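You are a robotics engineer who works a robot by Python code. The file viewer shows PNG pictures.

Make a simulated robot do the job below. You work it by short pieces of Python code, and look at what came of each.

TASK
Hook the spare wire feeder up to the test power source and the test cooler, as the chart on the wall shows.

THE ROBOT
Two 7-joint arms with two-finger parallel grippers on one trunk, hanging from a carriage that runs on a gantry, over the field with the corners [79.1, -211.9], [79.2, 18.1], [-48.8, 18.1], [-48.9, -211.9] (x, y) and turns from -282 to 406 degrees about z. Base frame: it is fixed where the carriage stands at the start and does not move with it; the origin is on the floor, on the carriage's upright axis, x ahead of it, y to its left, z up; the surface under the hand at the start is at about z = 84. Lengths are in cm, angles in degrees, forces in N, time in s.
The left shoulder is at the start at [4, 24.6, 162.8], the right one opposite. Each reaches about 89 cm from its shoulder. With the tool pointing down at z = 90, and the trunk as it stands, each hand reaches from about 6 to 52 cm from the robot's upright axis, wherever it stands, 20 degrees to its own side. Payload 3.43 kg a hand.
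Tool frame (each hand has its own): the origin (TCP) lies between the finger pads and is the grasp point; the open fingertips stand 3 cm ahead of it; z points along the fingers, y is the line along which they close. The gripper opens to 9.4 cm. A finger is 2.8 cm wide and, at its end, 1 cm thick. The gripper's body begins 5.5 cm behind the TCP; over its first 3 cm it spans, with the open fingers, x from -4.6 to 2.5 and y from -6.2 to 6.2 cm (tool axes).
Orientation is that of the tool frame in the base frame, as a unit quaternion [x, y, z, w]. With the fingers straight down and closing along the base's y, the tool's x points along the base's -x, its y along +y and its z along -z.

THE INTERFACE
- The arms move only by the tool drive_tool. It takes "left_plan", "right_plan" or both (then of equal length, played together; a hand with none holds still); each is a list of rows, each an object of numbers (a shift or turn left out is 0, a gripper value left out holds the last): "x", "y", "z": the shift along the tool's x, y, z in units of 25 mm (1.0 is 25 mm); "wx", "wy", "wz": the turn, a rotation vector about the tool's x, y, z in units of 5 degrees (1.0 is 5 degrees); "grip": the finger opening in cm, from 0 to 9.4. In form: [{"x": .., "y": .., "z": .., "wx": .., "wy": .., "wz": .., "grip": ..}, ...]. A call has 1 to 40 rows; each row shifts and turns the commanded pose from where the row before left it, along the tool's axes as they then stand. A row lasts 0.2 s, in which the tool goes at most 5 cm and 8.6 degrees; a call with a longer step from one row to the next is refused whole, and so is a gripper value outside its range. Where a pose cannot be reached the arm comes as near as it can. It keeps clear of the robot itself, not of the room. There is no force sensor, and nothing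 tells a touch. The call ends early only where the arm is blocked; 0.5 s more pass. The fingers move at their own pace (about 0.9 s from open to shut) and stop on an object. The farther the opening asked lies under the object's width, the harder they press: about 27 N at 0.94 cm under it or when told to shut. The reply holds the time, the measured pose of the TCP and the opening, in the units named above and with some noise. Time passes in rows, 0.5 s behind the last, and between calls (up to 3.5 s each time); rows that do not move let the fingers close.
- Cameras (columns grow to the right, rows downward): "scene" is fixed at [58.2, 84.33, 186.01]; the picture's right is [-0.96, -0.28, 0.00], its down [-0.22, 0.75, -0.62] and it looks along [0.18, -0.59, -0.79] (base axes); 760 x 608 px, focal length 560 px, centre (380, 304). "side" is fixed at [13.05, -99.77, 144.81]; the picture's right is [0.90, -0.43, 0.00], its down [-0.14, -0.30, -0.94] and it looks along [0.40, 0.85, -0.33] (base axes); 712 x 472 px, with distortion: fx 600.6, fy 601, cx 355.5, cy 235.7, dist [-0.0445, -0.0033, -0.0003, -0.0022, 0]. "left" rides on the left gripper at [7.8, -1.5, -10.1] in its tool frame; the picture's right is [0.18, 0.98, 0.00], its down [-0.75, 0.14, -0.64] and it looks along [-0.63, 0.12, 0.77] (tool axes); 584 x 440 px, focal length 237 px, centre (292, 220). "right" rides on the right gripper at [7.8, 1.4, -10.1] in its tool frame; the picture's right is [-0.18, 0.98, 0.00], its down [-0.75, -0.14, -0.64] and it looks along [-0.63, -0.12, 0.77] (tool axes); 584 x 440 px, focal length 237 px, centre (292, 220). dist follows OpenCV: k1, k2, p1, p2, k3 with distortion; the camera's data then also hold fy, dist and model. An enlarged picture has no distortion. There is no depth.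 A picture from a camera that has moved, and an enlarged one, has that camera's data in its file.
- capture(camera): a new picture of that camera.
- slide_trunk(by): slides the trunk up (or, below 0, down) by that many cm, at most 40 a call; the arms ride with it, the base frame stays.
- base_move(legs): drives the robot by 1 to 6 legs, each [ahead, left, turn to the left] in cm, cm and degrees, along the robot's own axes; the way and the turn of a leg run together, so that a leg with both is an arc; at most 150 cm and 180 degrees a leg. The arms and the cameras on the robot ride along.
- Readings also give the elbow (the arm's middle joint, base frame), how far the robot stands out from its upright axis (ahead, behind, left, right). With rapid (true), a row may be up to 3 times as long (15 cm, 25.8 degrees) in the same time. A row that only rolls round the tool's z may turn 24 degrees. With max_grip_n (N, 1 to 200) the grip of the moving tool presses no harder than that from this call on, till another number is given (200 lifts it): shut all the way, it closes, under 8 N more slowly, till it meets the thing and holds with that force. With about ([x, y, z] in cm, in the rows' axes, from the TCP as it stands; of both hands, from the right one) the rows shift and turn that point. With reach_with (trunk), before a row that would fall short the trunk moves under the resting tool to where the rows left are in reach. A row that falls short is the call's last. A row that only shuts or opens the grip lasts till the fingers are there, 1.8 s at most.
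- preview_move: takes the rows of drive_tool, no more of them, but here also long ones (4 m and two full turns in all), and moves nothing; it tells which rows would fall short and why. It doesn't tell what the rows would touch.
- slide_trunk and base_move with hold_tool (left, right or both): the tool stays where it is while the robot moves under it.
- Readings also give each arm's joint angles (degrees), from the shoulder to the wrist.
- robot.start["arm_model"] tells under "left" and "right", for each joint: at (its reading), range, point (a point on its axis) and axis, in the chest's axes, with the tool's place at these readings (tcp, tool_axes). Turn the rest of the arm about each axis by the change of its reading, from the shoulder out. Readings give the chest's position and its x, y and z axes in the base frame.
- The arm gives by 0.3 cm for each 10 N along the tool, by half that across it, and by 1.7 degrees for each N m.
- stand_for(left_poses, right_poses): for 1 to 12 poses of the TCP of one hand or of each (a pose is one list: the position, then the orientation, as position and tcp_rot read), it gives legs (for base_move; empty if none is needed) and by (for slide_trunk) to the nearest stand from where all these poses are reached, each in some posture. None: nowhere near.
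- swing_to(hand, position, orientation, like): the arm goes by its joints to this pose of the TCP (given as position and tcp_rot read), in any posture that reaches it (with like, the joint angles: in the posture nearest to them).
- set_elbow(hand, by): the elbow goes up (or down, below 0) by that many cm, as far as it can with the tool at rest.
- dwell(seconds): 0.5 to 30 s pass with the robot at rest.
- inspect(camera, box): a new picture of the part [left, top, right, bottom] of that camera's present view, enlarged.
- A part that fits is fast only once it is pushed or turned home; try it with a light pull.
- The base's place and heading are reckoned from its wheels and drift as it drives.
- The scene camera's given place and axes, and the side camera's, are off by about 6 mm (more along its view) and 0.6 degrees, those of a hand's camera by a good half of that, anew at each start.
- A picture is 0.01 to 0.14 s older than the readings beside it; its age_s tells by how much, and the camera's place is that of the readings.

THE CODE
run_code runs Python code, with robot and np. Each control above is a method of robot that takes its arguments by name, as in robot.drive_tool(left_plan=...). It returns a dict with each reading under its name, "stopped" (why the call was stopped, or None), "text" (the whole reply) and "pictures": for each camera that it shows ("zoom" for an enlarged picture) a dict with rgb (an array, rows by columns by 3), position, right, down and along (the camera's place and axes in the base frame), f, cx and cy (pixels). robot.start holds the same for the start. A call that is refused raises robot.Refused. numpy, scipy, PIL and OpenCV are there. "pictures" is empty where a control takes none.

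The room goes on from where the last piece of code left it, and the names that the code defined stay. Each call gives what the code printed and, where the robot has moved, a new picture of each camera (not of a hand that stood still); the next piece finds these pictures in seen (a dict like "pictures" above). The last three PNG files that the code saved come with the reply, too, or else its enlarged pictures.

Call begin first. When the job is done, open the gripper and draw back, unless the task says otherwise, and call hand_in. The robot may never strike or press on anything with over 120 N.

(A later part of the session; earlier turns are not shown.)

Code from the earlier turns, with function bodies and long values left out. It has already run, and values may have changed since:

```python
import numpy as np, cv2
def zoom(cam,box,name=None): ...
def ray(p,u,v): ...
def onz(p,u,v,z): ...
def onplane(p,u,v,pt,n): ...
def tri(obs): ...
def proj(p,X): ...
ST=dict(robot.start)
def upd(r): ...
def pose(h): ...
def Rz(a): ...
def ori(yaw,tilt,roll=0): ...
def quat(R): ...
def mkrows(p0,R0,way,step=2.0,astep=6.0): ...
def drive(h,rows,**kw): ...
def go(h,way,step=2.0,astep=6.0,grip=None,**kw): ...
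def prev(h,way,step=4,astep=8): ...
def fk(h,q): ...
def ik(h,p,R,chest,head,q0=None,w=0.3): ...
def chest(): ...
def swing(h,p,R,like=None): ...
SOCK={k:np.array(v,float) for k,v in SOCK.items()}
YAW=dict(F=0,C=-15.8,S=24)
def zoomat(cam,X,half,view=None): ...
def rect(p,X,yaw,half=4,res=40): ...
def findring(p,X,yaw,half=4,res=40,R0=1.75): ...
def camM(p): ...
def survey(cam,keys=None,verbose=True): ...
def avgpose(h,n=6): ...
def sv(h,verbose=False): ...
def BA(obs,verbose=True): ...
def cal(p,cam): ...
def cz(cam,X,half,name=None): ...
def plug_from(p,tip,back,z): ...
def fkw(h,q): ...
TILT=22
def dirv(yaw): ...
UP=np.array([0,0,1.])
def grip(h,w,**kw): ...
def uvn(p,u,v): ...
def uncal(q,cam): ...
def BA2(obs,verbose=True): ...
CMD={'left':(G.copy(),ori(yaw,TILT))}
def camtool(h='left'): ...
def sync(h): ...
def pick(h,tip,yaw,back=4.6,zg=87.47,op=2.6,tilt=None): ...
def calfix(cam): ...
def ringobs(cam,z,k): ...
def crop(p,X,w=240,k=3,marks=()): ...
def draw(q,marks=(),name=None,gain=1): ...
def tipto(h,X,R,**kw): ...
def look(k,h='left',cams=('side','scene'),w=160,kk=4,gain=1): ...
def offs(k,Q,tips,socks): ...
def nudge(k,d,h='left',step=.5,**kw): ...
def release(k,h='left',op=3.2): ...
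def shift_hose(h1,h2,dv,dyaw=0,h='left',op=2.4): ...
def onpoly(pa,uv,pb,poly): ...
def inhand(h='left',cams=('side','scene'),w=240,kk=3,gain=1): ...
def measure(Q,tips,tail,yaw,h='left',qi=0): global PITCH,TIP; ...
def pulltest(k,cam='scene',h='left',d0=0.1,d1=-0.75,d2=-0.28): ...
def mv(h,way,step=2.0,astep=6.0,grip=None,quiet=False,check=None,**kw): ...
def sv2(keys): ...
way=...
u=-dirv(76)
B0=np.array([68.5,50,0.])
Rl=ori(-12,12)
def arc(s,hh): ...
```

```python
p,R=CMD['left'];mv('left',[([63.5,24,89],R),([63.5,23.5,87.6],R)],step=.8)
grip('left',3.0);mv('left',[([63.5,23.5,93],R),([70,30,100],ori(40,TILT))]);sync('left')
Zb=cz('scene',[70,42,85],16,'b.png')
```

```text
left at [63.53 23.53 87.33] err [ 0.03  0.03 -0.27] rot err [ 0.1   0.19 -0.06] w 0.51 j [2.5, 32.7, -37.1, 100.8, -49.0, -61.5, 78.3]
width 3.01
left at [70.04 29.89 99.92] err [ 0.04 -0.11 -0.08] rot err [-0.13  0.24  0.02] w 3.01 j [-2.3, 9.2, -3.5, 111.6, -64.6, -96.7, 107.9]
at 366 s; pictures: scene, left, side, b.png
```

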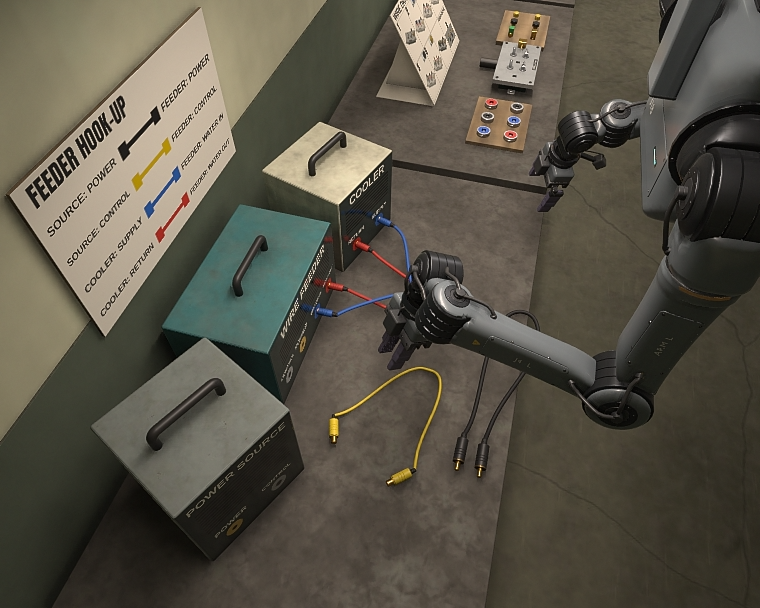

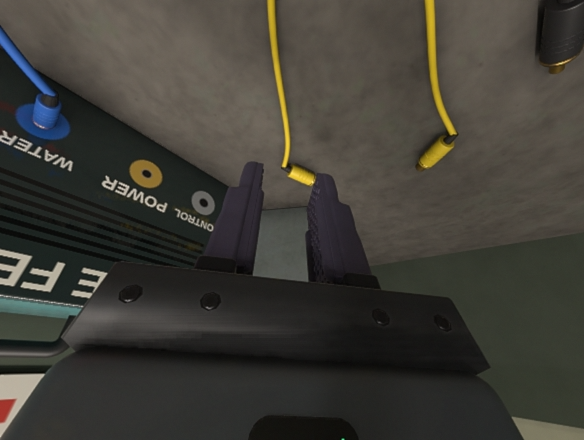

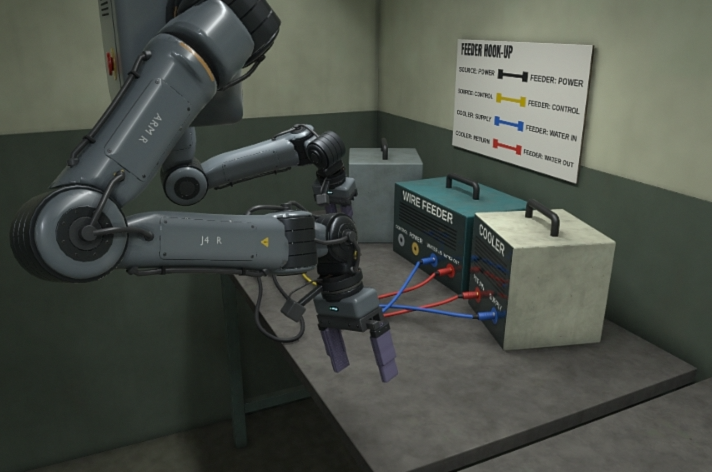

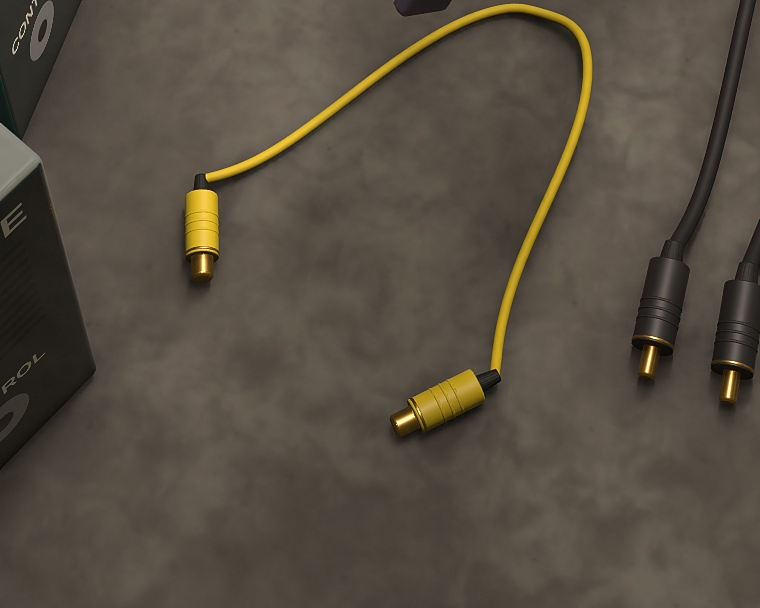

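```python
a,b,d=plug_from(Zb,(203,276),(202,196),85.05);yaw=np.degrees(np.arctan2(d[1],d[0]))
print('dia',np.linalg.norm(onz(Zb,186,220,85.05)-onz(Zb,218,220,85.05)))
c,hd=chest();q,e,m,P=ik('left',[70,36,100],ori(70,22),c,hd,[10,20,-25,100,15,-100,90]);print(q,e,m)
swing('left',[70,36,100],ori(70,22),q);sync('left')
G=a-4.4*dirv(yaw);G[2]=92.8
mv('left',[(G,ori(yaw,TILT))],grip=3.2)
Za=cz('left',a-3*dirv(yaw),5,'a.png')
```

```text
tip [77.73 44.28 85.05] back [79.27 39.9  85.05] len 4.638223114657056 yaw 109.33203489528952
dia 1.7346968522443877
[  -0.25   27.36  -23.73  111.09   14.43 -101.62   81.16] 0.0032701733973032475 13.381653787033727
left [70.04, 35.95, 99.86] [0.0, 27.4, -24.1, 110.8, 13.8, -101.6, 81.8] [35.05, 44.1, 114.38]
left at [79.24 39.89 92.74] err [ 0.05 -0.23 -0.06] rot err [-0.32  0.29 -0.2 ] w 3.18 j [20.6, 15.3, -22.1, 70.2, 23.1, -97.9, 99.3]
at 370 s; pictures: scene, left, side, a.png
```

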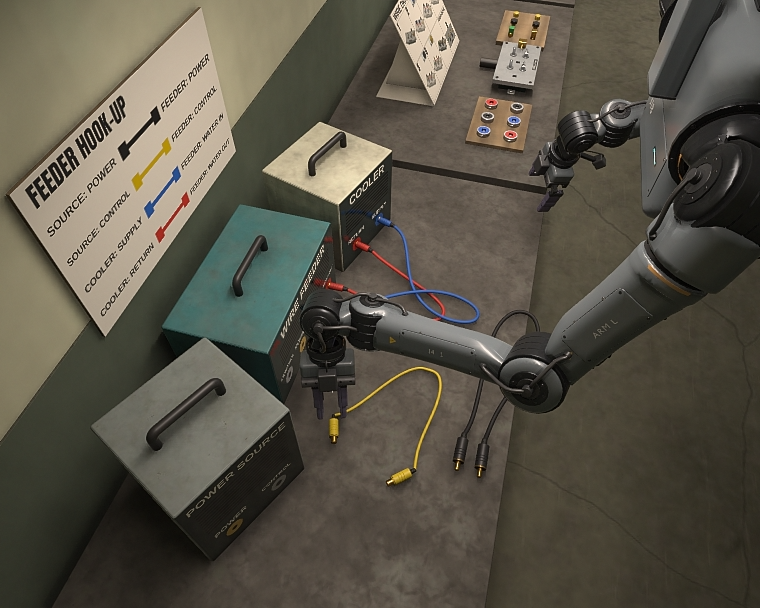

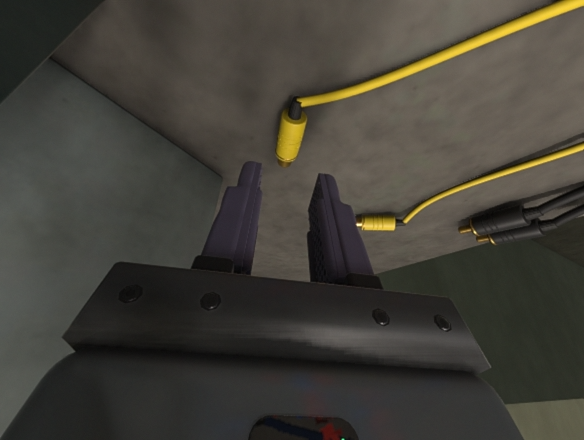

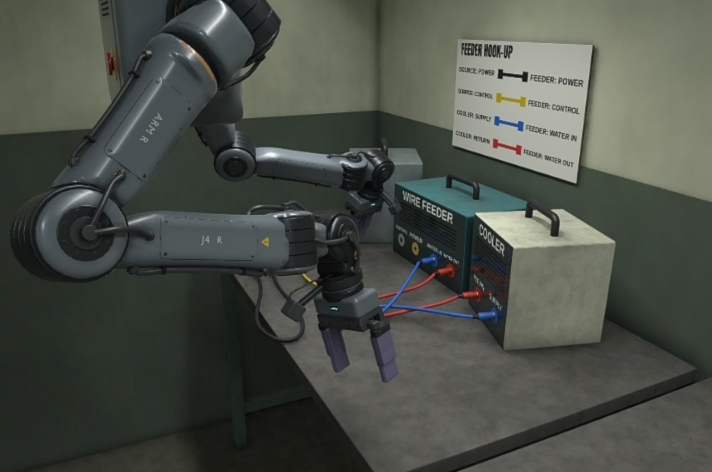

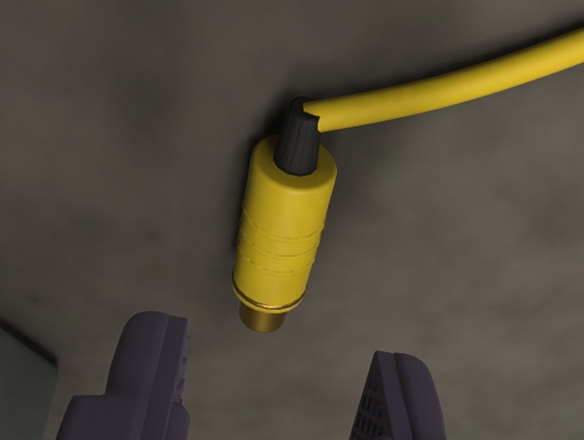

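```python
a,b,d=plug_from(Za,(261,317),(295,162),85.0);yaw=np.degrees(np.arctan2(d[1],d[0]))
G,R0=pick('left',a,yaw,back=4.3,zg=87.47,op=3.0)
k='Fctl'
mv('left',[(G+[0,0,4],R0),([79,36,93],ori(50,TILT)),([82,34.6,91.7],ori(0,TILT))],step=1.2,astep=5)
TIP=ori(0,TILT).T@np.array([4.3,0,-2.55])
Q=inhand()
```

```text
tip [77.73 44.18 85.  ] back [79.26 39.76 85.  ] len 4.676360557804732 yaw 109.1138095777731
left at [79.33 40.08 87.37] err [ 0.19 -0.03 -0.1 ] rot err [-0.12  0.21 -0.24] w 2.97 j [21.8, 11.5, -20.3, 58.7, 22.3, -87.9, 99.5]
  cam [79.28 40.33 87.51] aim [79.14 40.11 87.47]
width 1.64
left at [82.26 34.54 91.63] err [ 0.26 -0.06 -0.07] rot err [-0.04 -0.26  0.23] w 1.64 j [9.0, 16.4, -5.5, 82.4, -34.3, -63.0, 40.2]
side pred tip [420.29 266.98]
scene pred tip [273.12 252.65]
at 379 s; pictures: scene, left, side, a.png, b.png
```

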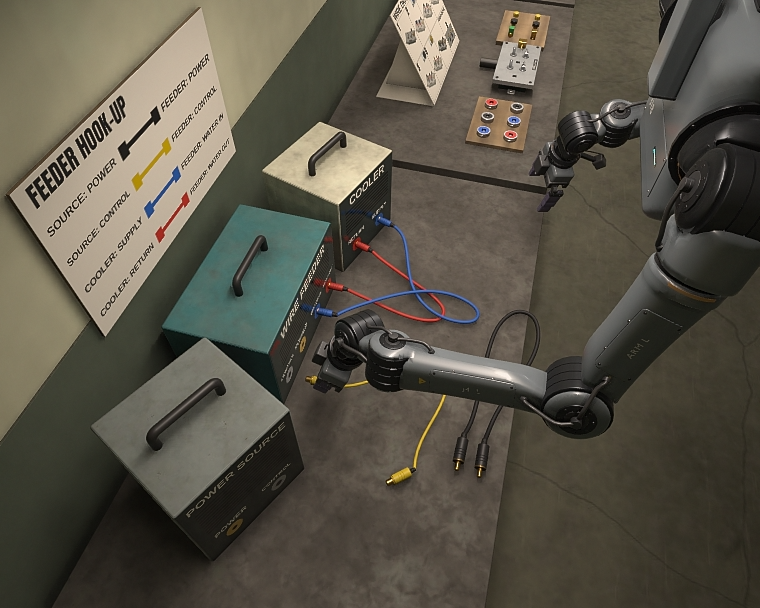

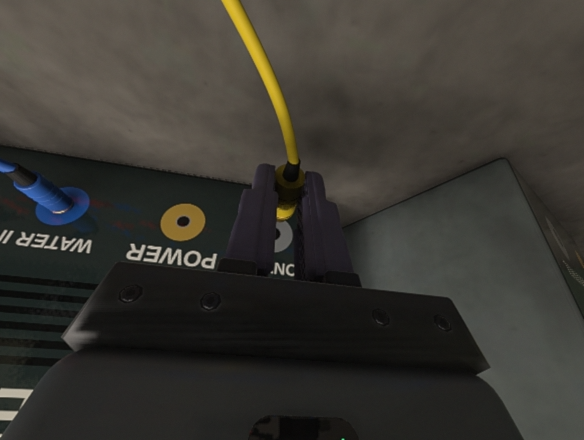

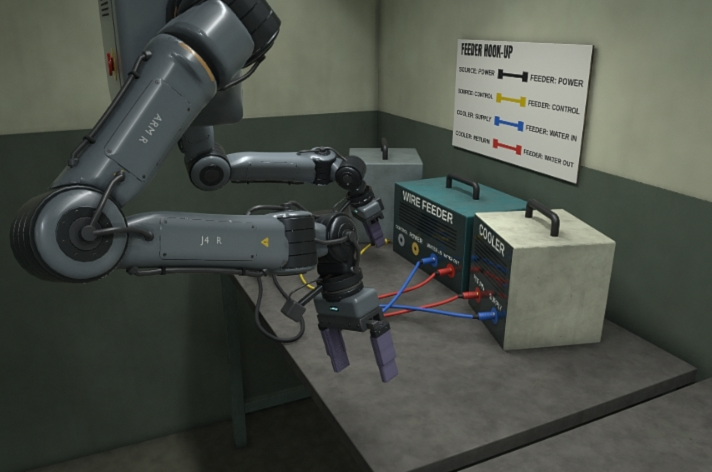

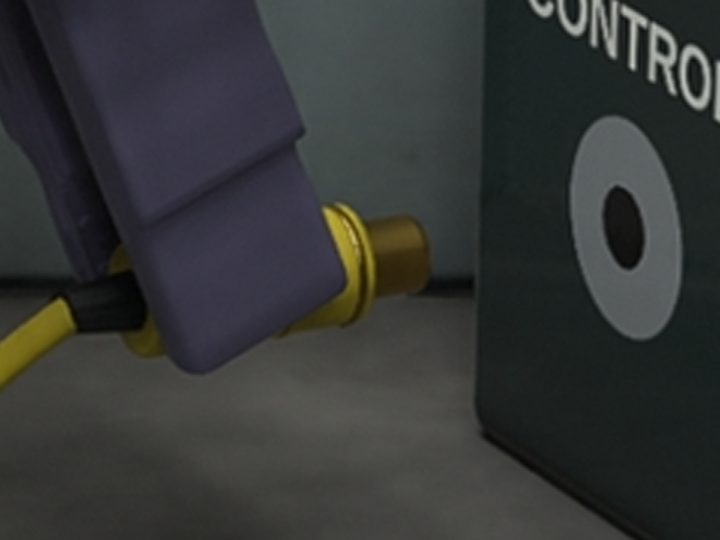

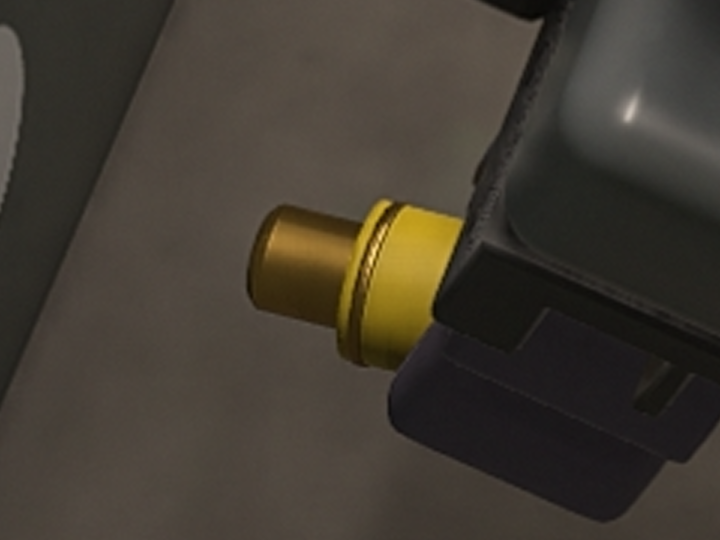

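```python
measure(Q,[(419,252),(263,256)],(68,314),0)
sync('left');Rk=ori(YAW[k[0]],PITCH)
tipto('left',SOCK[k]-0.55*dirv(YAW[k[0]]),Rk,step=1)
Q=look(k,cams=('side','scene','left'))
```

```text
TIP [-3.15  0.15  3.83] [0.01 0.01] rel [ 4.36  0.16 -2.36] len 5.912733788003527 level at tilt 21.409744638997623
left at [85.32 34.46 91.44] err [ 0.04 -0.    0.02] rot err [-0.2  -0.38 -0.16] w 1.64 j [14.9, 15.5, -6.9, 75.0, -33.2, -61.9, 38.3]
tip rel socket [-0.53 -0.09  0.06]
side pred tip [360.22 231.86] pred sock [396.78 227.53]
scene pred tip [270.75 213.99] pred sock [208.72 211.42]
left pred tip [254.03 271.37] pred sock [255.99 288.29]
at 381 s; pictures: scene, left, side, a.png, b.png, c.png
```

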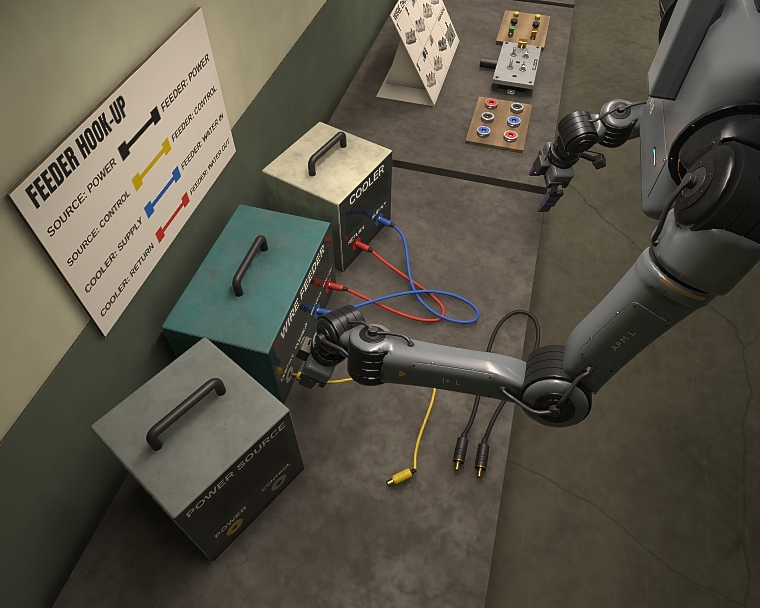

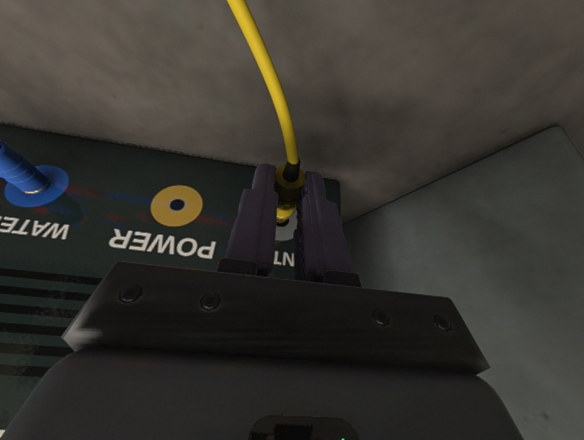

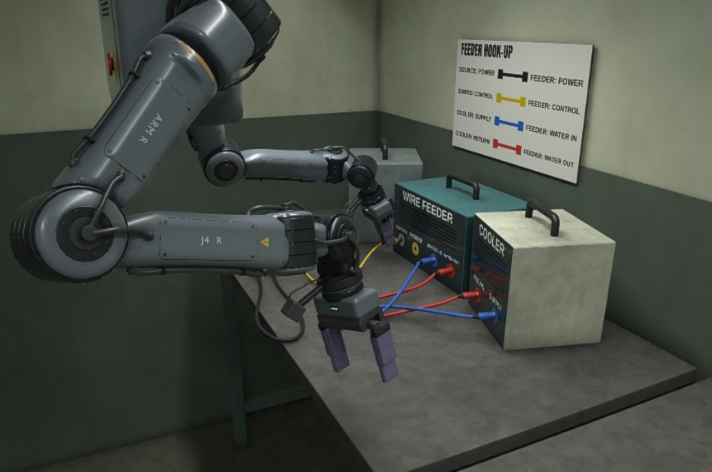

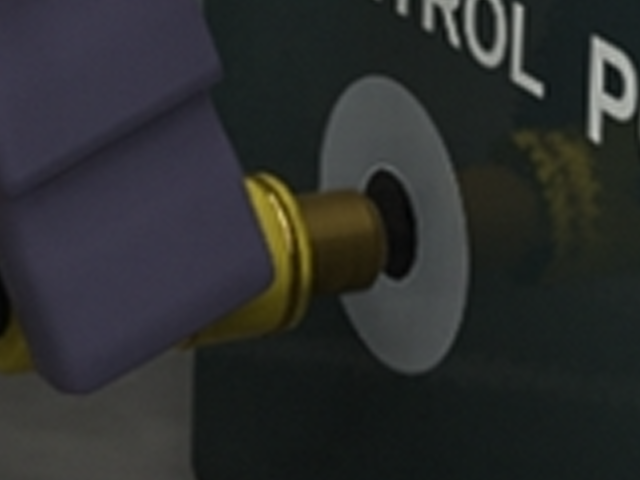

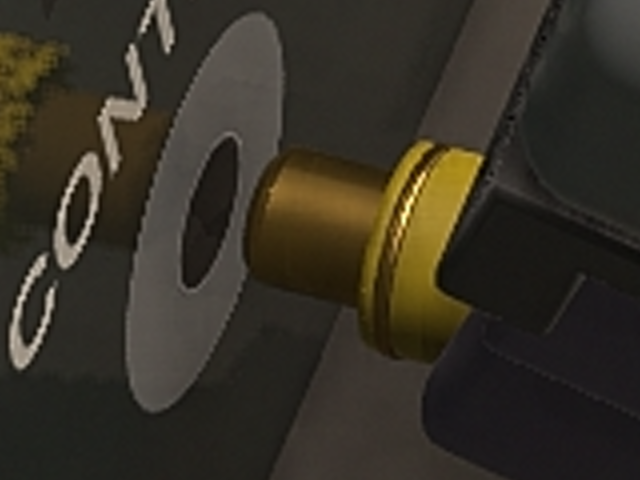

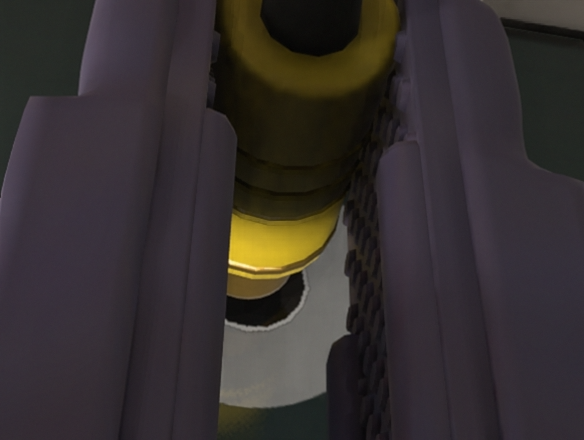

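```python
o=offs(k,Q,[(366,239),(265,212)],[(391,224),(210,211)])
nudge(k,[0.15,-o[1],-o[2]+0.02])
nudge(k,[-o[0]-0.15+0.5,0,0],step=.25)
Q=look(k,cams=('side','scene','left'))
```

```text
tip-socket (along,left,up) [-0.42 -0.16 -0.07] [0.01 0.01] [0.02 0.02] sock vs model [-0.04  0.02  0.05]
tip rel model [-0.52  0.06  0.22] cmd [-0.4   0.16  0.09] rot [-0.12 -0.35 -0.19] w 1.64
tip rel model [0.08 0.12 0.16] cmd [0.37 0.16 0.09] rot [-0.13 -0.21 -0.34] w 1.64
tip rel socket [0.08 0.12 0.16]
side pred tip [398.57 209.9 ] pred sock [396.78 227.53]
scene pred tip [192.12 210.63] pred sock [208.72 211.42]
left pred tip [263.15 307.67] pred sock [255.89 291.41]
at 382 s; pictures: scene, left, side, a.png, b.png, c.png
```

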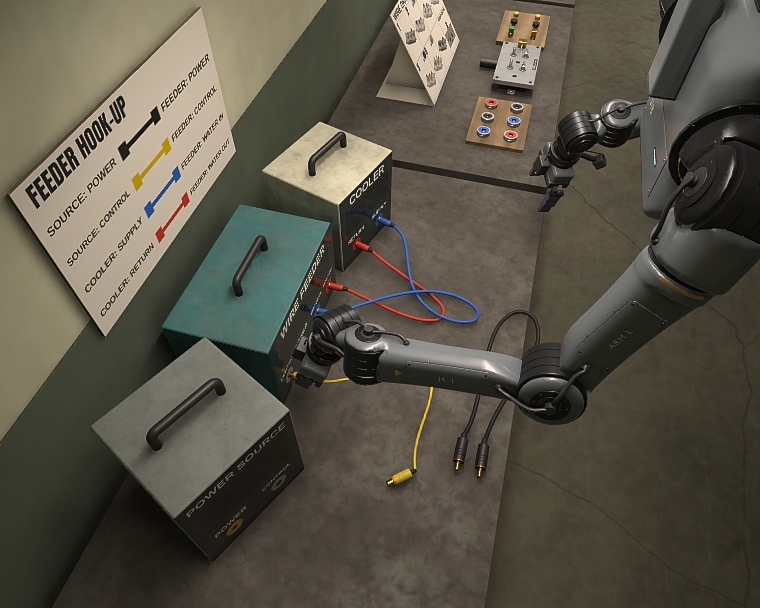

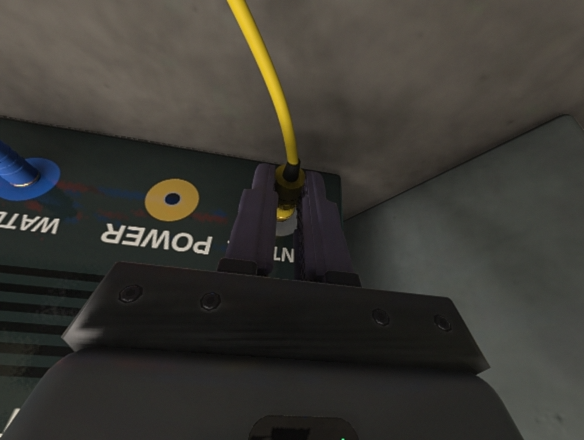

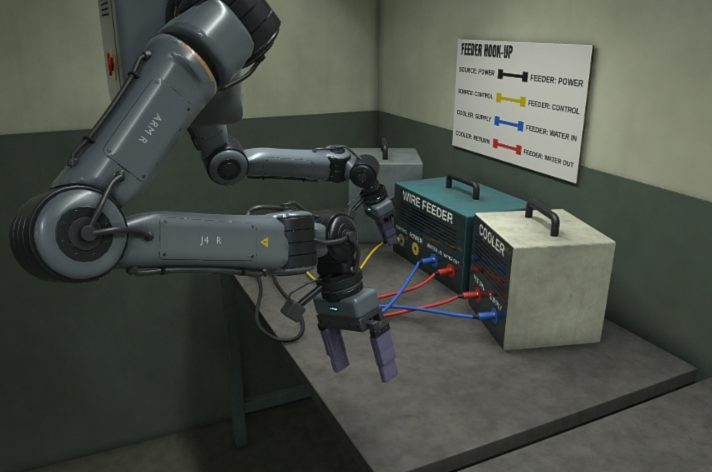

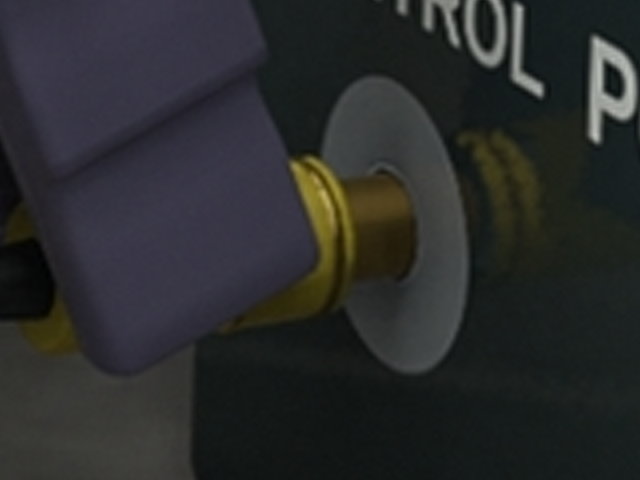

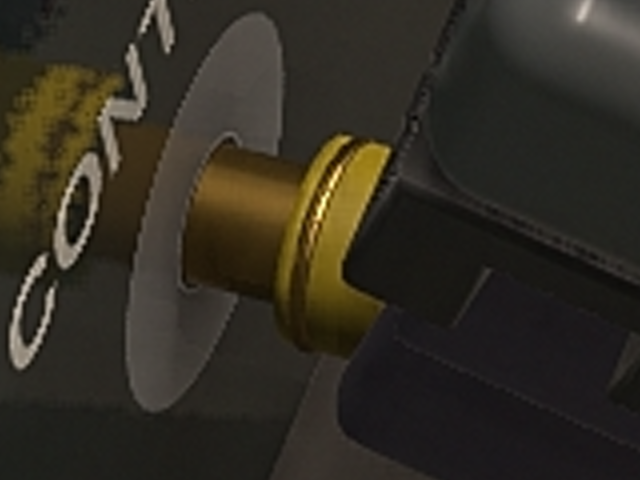

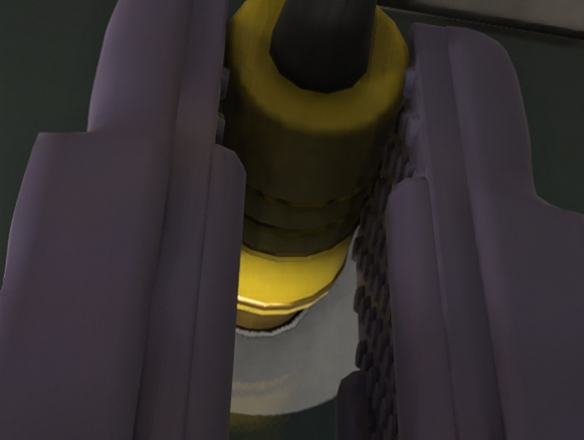

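```python
nudge(k,[0.1,-0.06,0.03],step=.25)
nudge(k,[0.6,0,0.05],step=.2)
nudge(k,[0.4,0,0.08],step=.15)
Q=look(k,cams=('side','scene'))
```

```text
tip rel model [0.28 0.18 0.24] cmd [0.47 0.1  0.12] rot [-0.08 -0.22 -0.22] w 1.64
tip rel model [0.44 0.14 0.13] cmd [1.07 0.1  0.17] rot [-0.07  0.32 -0.28] w 1.64
tip rel model [0.67 0.15 0.18] cmd [1.47 0.1  0.25] rot [-0.01  0.7  -0.48] w 1.64
tip rel socket [0.67 0.15 0.18]
side pred tip [442.21 199.99] pred sock [396.78 227.53]
scene pred tip [124.85 195.87] pred sock [208.72 211.42]
at 384 s; pictures: scene, left, side, a.png, b.png
```

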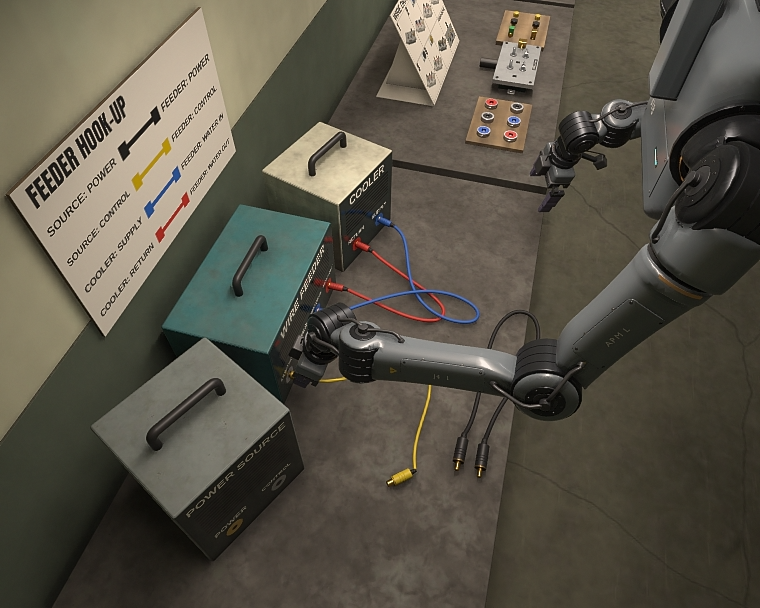

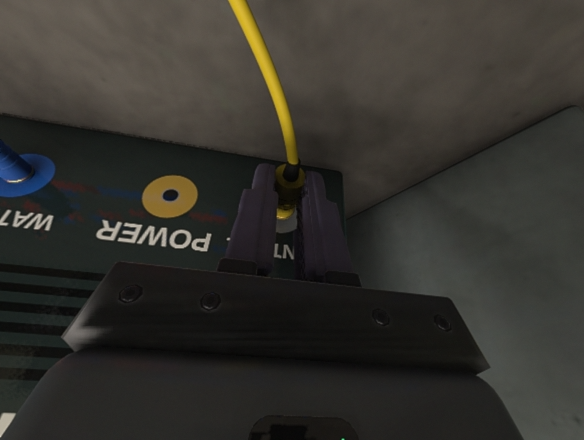

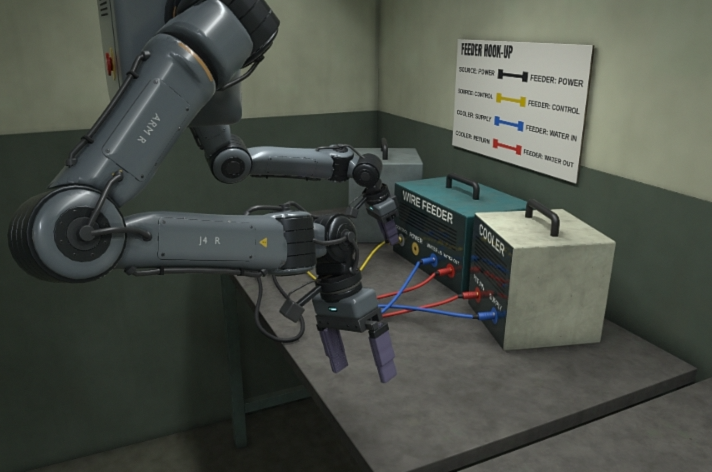

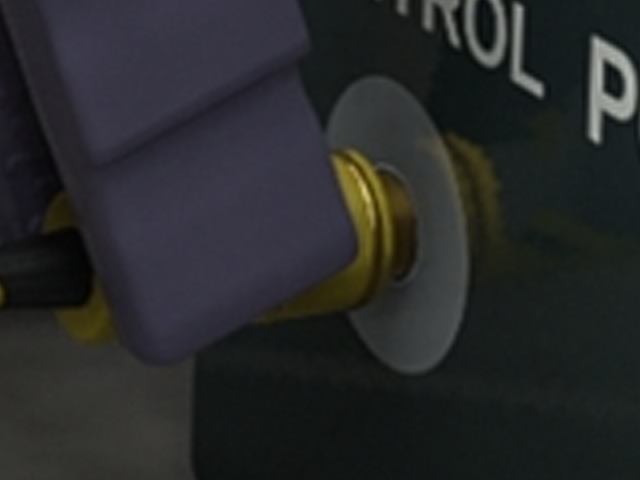

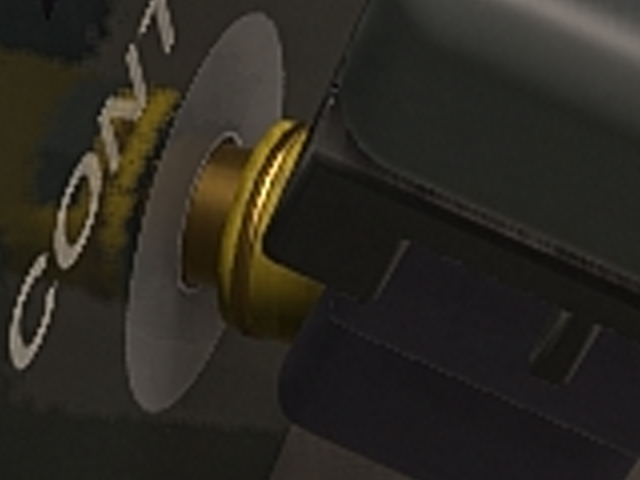

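```python
nudge(k,[0.25,-0.03,0.05],step=.15)
nudge(k,[0.2,0,0.05],step=.15)
Q=look(k,cams=('side','scene'))
```

```text
tip rel model [0.73 0.09 0.14] cmd [1.72 0.07 0.3 ] rot [ 0.11  1.07 -0.4 ] w 1.64
tip rel model [0.94 0.17 0.15] cmd [1.92 0.07 0.35] rot [ 0.06  1.06 -0.32] w 1.64
tip rel socket [0.94 0.17 0.15]
side pred tip [461.43 199.02] pred sock [396.78 227.53]
scene pred tip [ 94.75 192.76] pred sock [208.72 211.42]
at 385 s; pictures: scene, left, side, a.png, b.png
```

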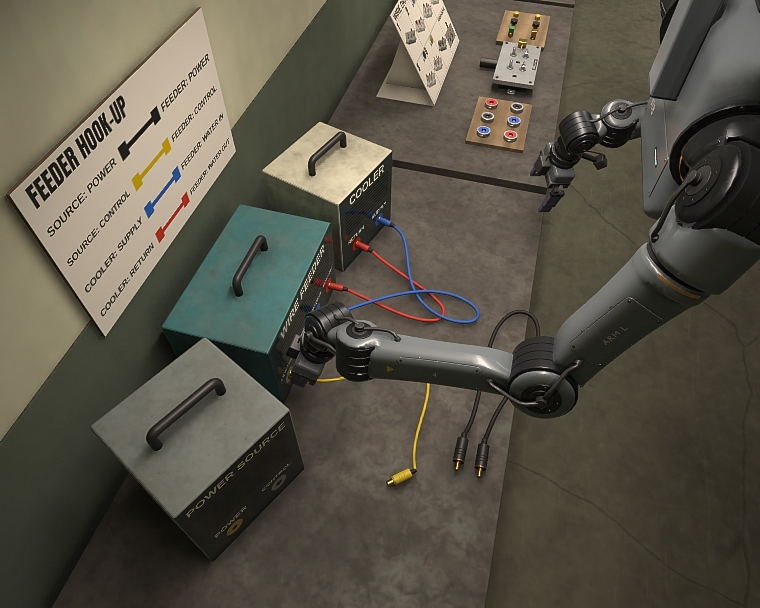

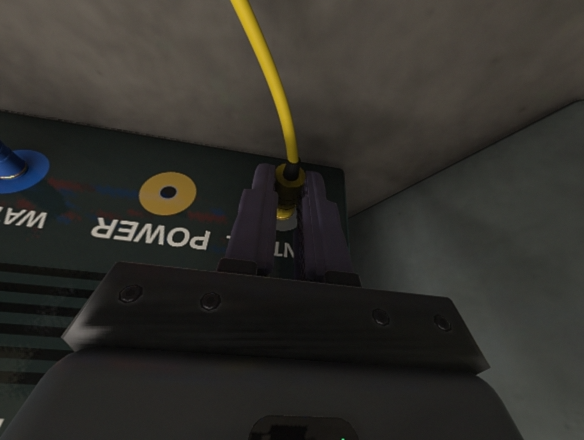

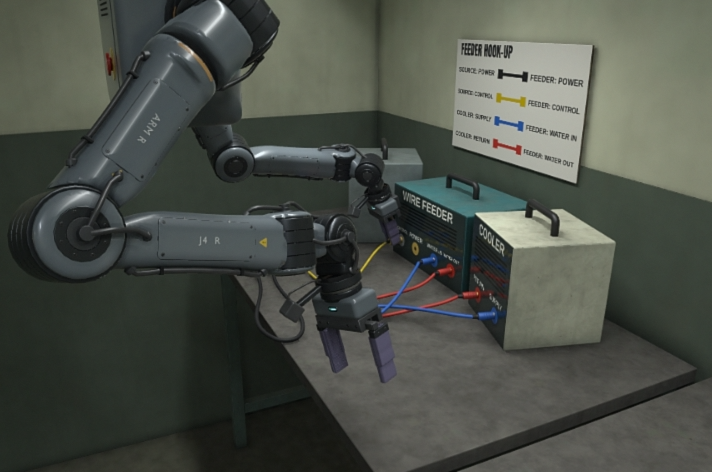

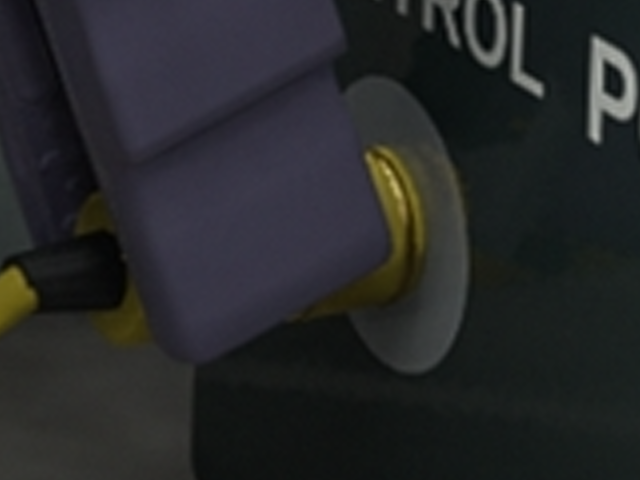

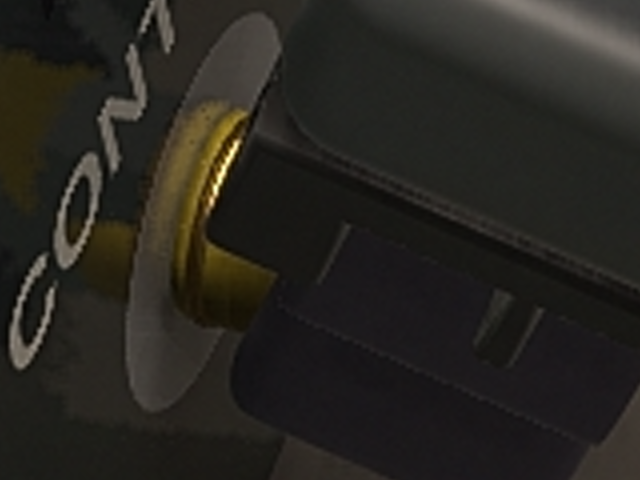

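```python
nudge(k,[0.1,0,0],step=.15)
nudge(k,[-0.4,0,-0.18],step=.15)
pulltest(k,'scene',d0=-0.05,d1=-0.35,d2=-0.3)
release(k,op=3.6)
Q1=crop(cz('side',SOCK[k]-dirv(YAW[k[0]]),3),SOCK[k]-2*dirv(YAW[k[0]]),200,3);draw(Q1,[],'c.png',1.3)
Zb=cz('scene',[65,48,85],8,'b.png')
```

```text
tip rel model [0.98 0.18 0.15] cmd [2.02 0.07 0.35] rot [ 0.05  1.08 -0.34] w 1.64
tip rel model [1.08 0.21 0.12] cmd [1.62 0.07 0.17] rot [ 0.03  0.56 -0.21] w 1.64
tip rel model [1.15 0.16 0.13] cmd [1.57 0.07 0.17] rot [-0.01  0.5  -0.27] w 1.64
tip rel model [1.04 0.19 0.18] cmd [1.22 0.07 0.17] rot [-0.04  0.17 -0.18] w 1.64
tip rel model [ 1.03 -0.04  0.29] cmd [0.92 0.07 0.17] rot [-0.04 -0.1  -0.09] w 1.64
tip rel model [1.08 0.06 0.24] cmd [1.22 0.07 0.17] rot [-0.04  0.1  -0.22] w 1.64
width 3.63
left at [81.97 34.6  98.61] err [-0.08  0.07  0.02] rot err [-0.07 -0.02 -0.25] w 3.63 j [10.1, 8.5, 7.7, 91.6, -50.4, -76.8, 42.8]
at 392 s; pictures: scene, left, side, a.png, c.png, b.png
```

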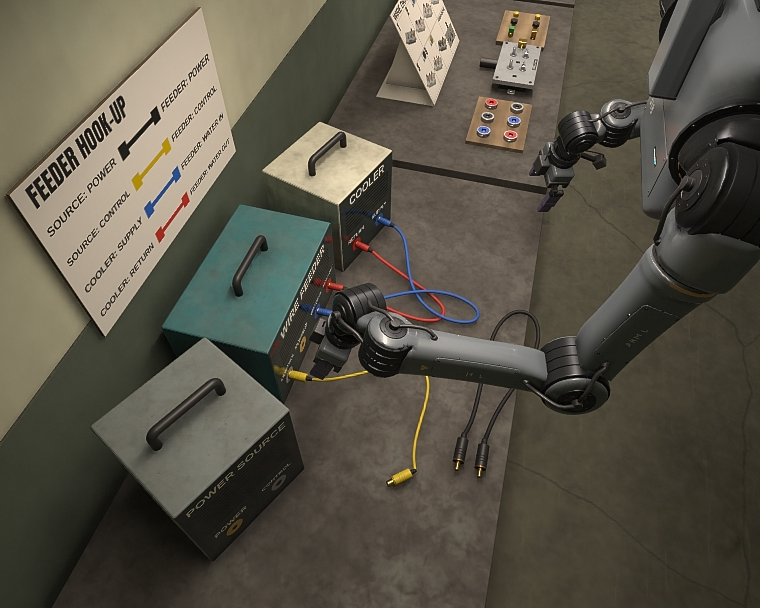

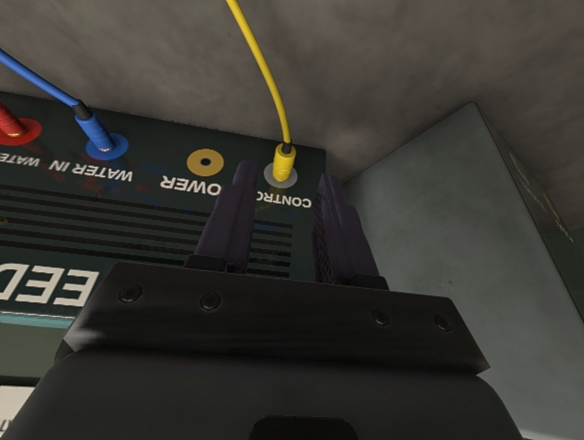

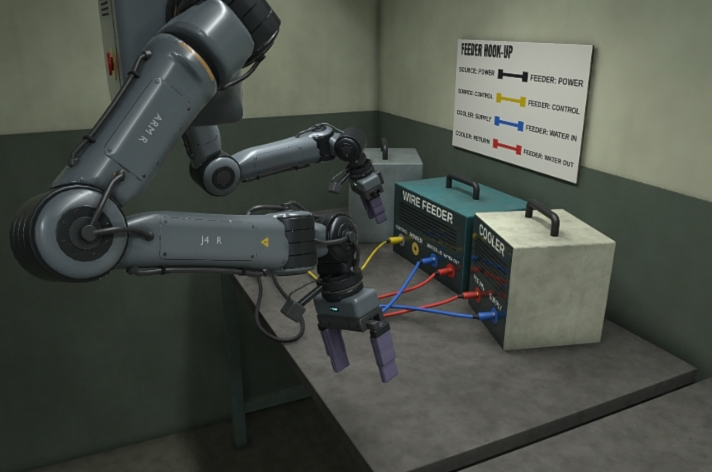

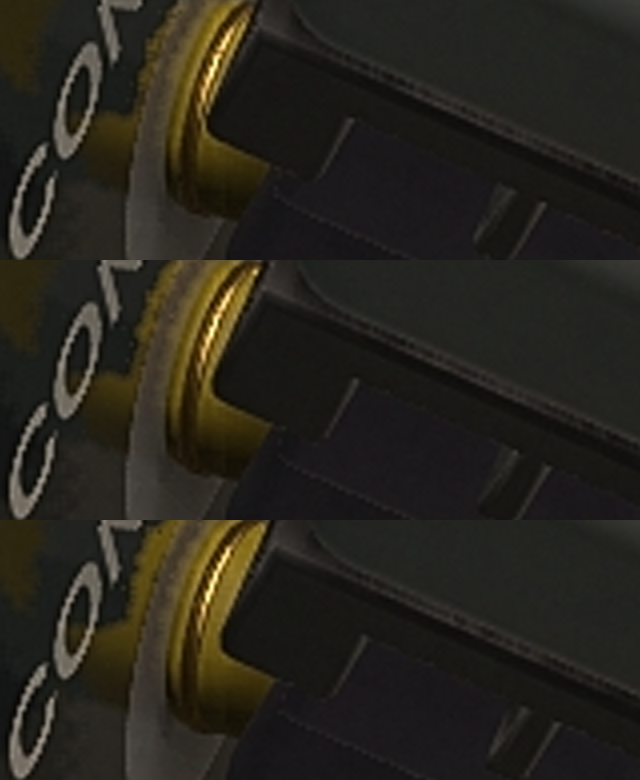

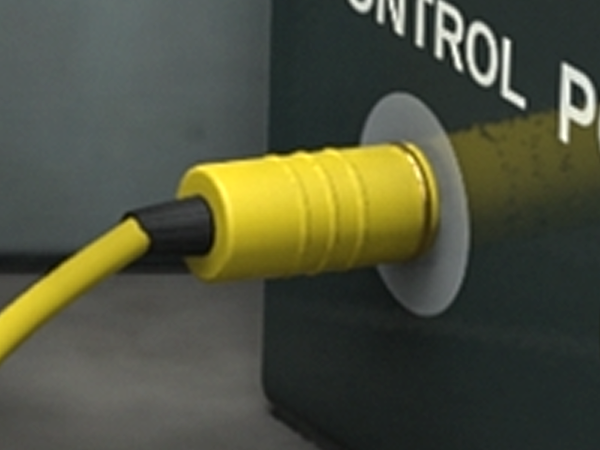

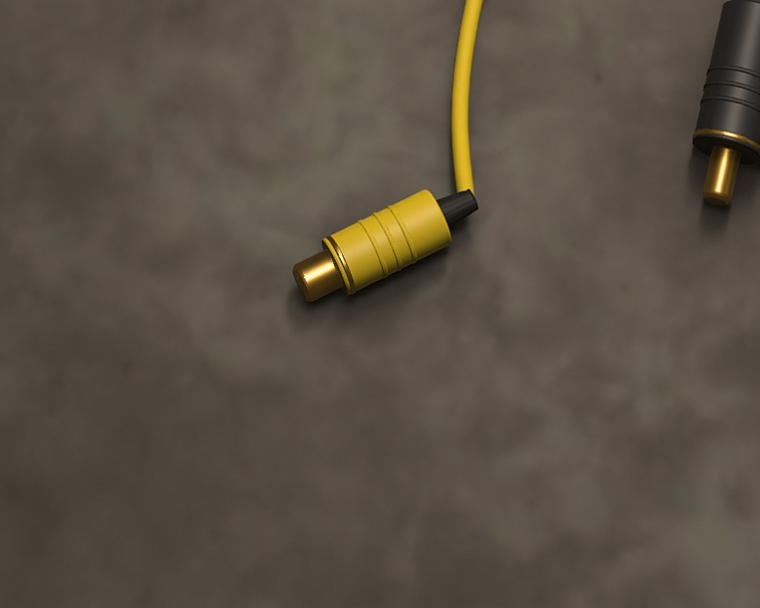

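```python
a,b,d=plug_from(Zb,(299,284),(440,215),85.0);yaw=np.degrees(np.arctan2(d[1],d[0]))
G=a-4.3*dirv(yaw);G[2]=92.8
mv('left',[([72,42,100],ori(20,TILT))])
c,hd=chest();q,e,m,P=ik('left',G+6*UP,ori(yaw,TILT),c,hd,[-15,45,-15,110,0,-70,60]);print(q,e,m,P[3])
swing('left',G+6*UP,ori(yaw,TILT),q);sync('left')
mv('left',[(G,ori(yaw,TILT))],grip=3.2)
Za=cz('left',a-3*dirv(yaw),5,'a.png')
```

```text
tip [65.75 49.33 85.  ] back [62.12 46.04 85.  ] len 4.894473207086767 yaw 42.13622351629204
left at [71.82 42.01 99.95] err [-0.18  0.01 -0.05] rot err [ 0.11 -0.12  0.09] w 3.63 j [-5.0, 4.1, 21.2, 110.4, -48.9, -82.4, 49.3]
[-20.57   7.97  23.2  119.9  -41.08 -80.91  66.41] 0.0033560893607154224 24.098000372011413 [ 23.24  35.8  112.92]
left [62.53, 46.34, 98.95] [-21.1, 7.4, 22.6, 120.3, -36.4, -80.8, 62.1] [23.27, 35.37, 112.88]
left at [62.3  46.3  92.67] err [-0.27 -0.14 -0.13] rot err [-0.05  0.37 -0.2 ] w 3.18 j [-24.6, 21.6, 9.2, 111.5, -25.2, -70.8, 70.0]
at 396 s; pictures: scene, left, side, a.png
```

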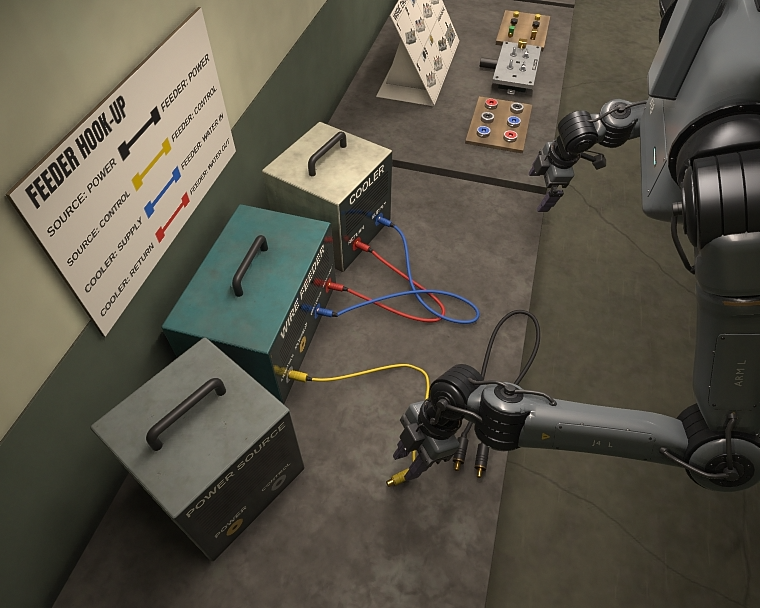

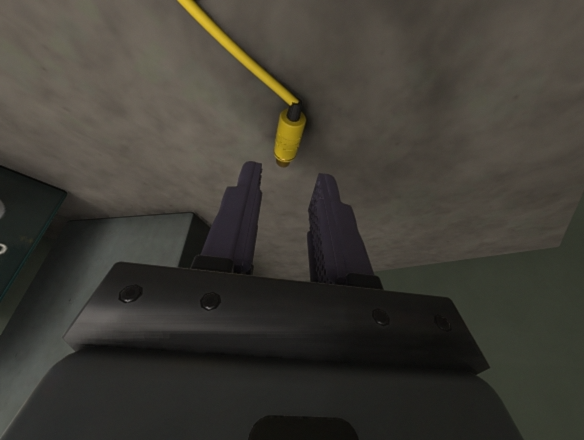

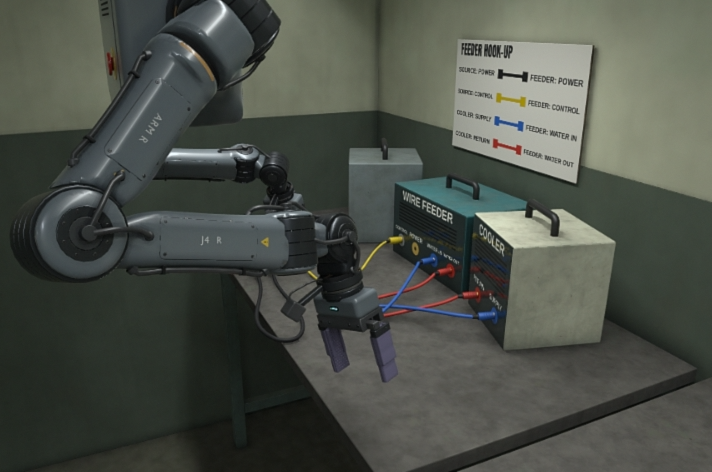

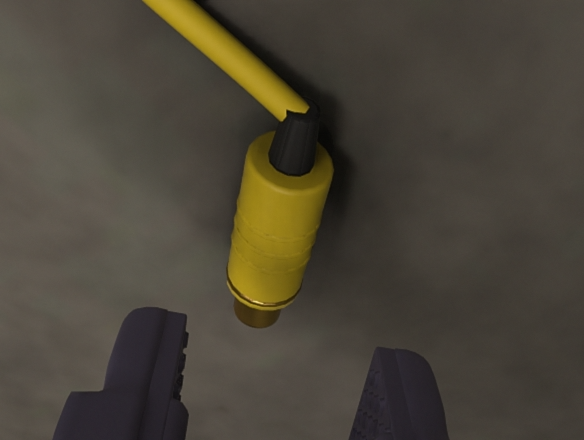

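```python
CMD['right']=pose('right');p,R=CMD['right']
mv('right',[([38,-33,92],R)])
a,b,d=plug_from(Za,(257,313),(290,162),85.0);yaw=np.degrees(np.arctan2(d[1],d[0]))
G,R0=pick('left',a,yaw,back=4.3,zg=87.47,op=3.0)
k='Sctl';n=dirv(YAW['S']);Rk=ori(YAW['S'],TILT)
mv('left',[(G+[0,0,4],R0),([70,56,92.5],ori(0,TILT)),(SOCK[k]-3.5*n-Rk@TIP,Rk)],step=1.2,astep=5)
Q=inhand(cams=('side','scene','left'),gain=1.3)
```

```text
right at [ 38.   -32.95  92.08] err [0.   0.05 0.08] rot err [0. 0. 0.] w 9.41 j [-66.5, 9.6, 15.0, 128.3, -8.0, -52.8, -10.1]
tip [65.65 49.11 85.  ] back [62.25 46.07 85.  ] len 4.562320004181358 yaw 41.803626707697006
left at [62.47 46.22 87.45] err [ 0.03 -0.02 -0.02] rot err [ 0.22 -0.03  0.16] w 3.01 j [-23.3, 27.3, -0.7, 102.8, -13.8, -63.1, 69.4]
  cam [62.52 46.36 87.36] aim [62.44 46.24 87.47]
width 1.65
left at [76.8  59.03 91.28] err [-0.02  0.3  -0.07] rot err [-0.21 -0.14  0.5 ] w 1.65 j [14.7, 41.2, 2.6, 55.8, -62.4, -29.2, 21.2]
side pred tip [423.36 270.97]
scene pred tip [279.32 205.02]
left pred tip [265.91 274.04]
at 406 s; pictures: scene, right, left, side, a.png, b.png, c.png
```

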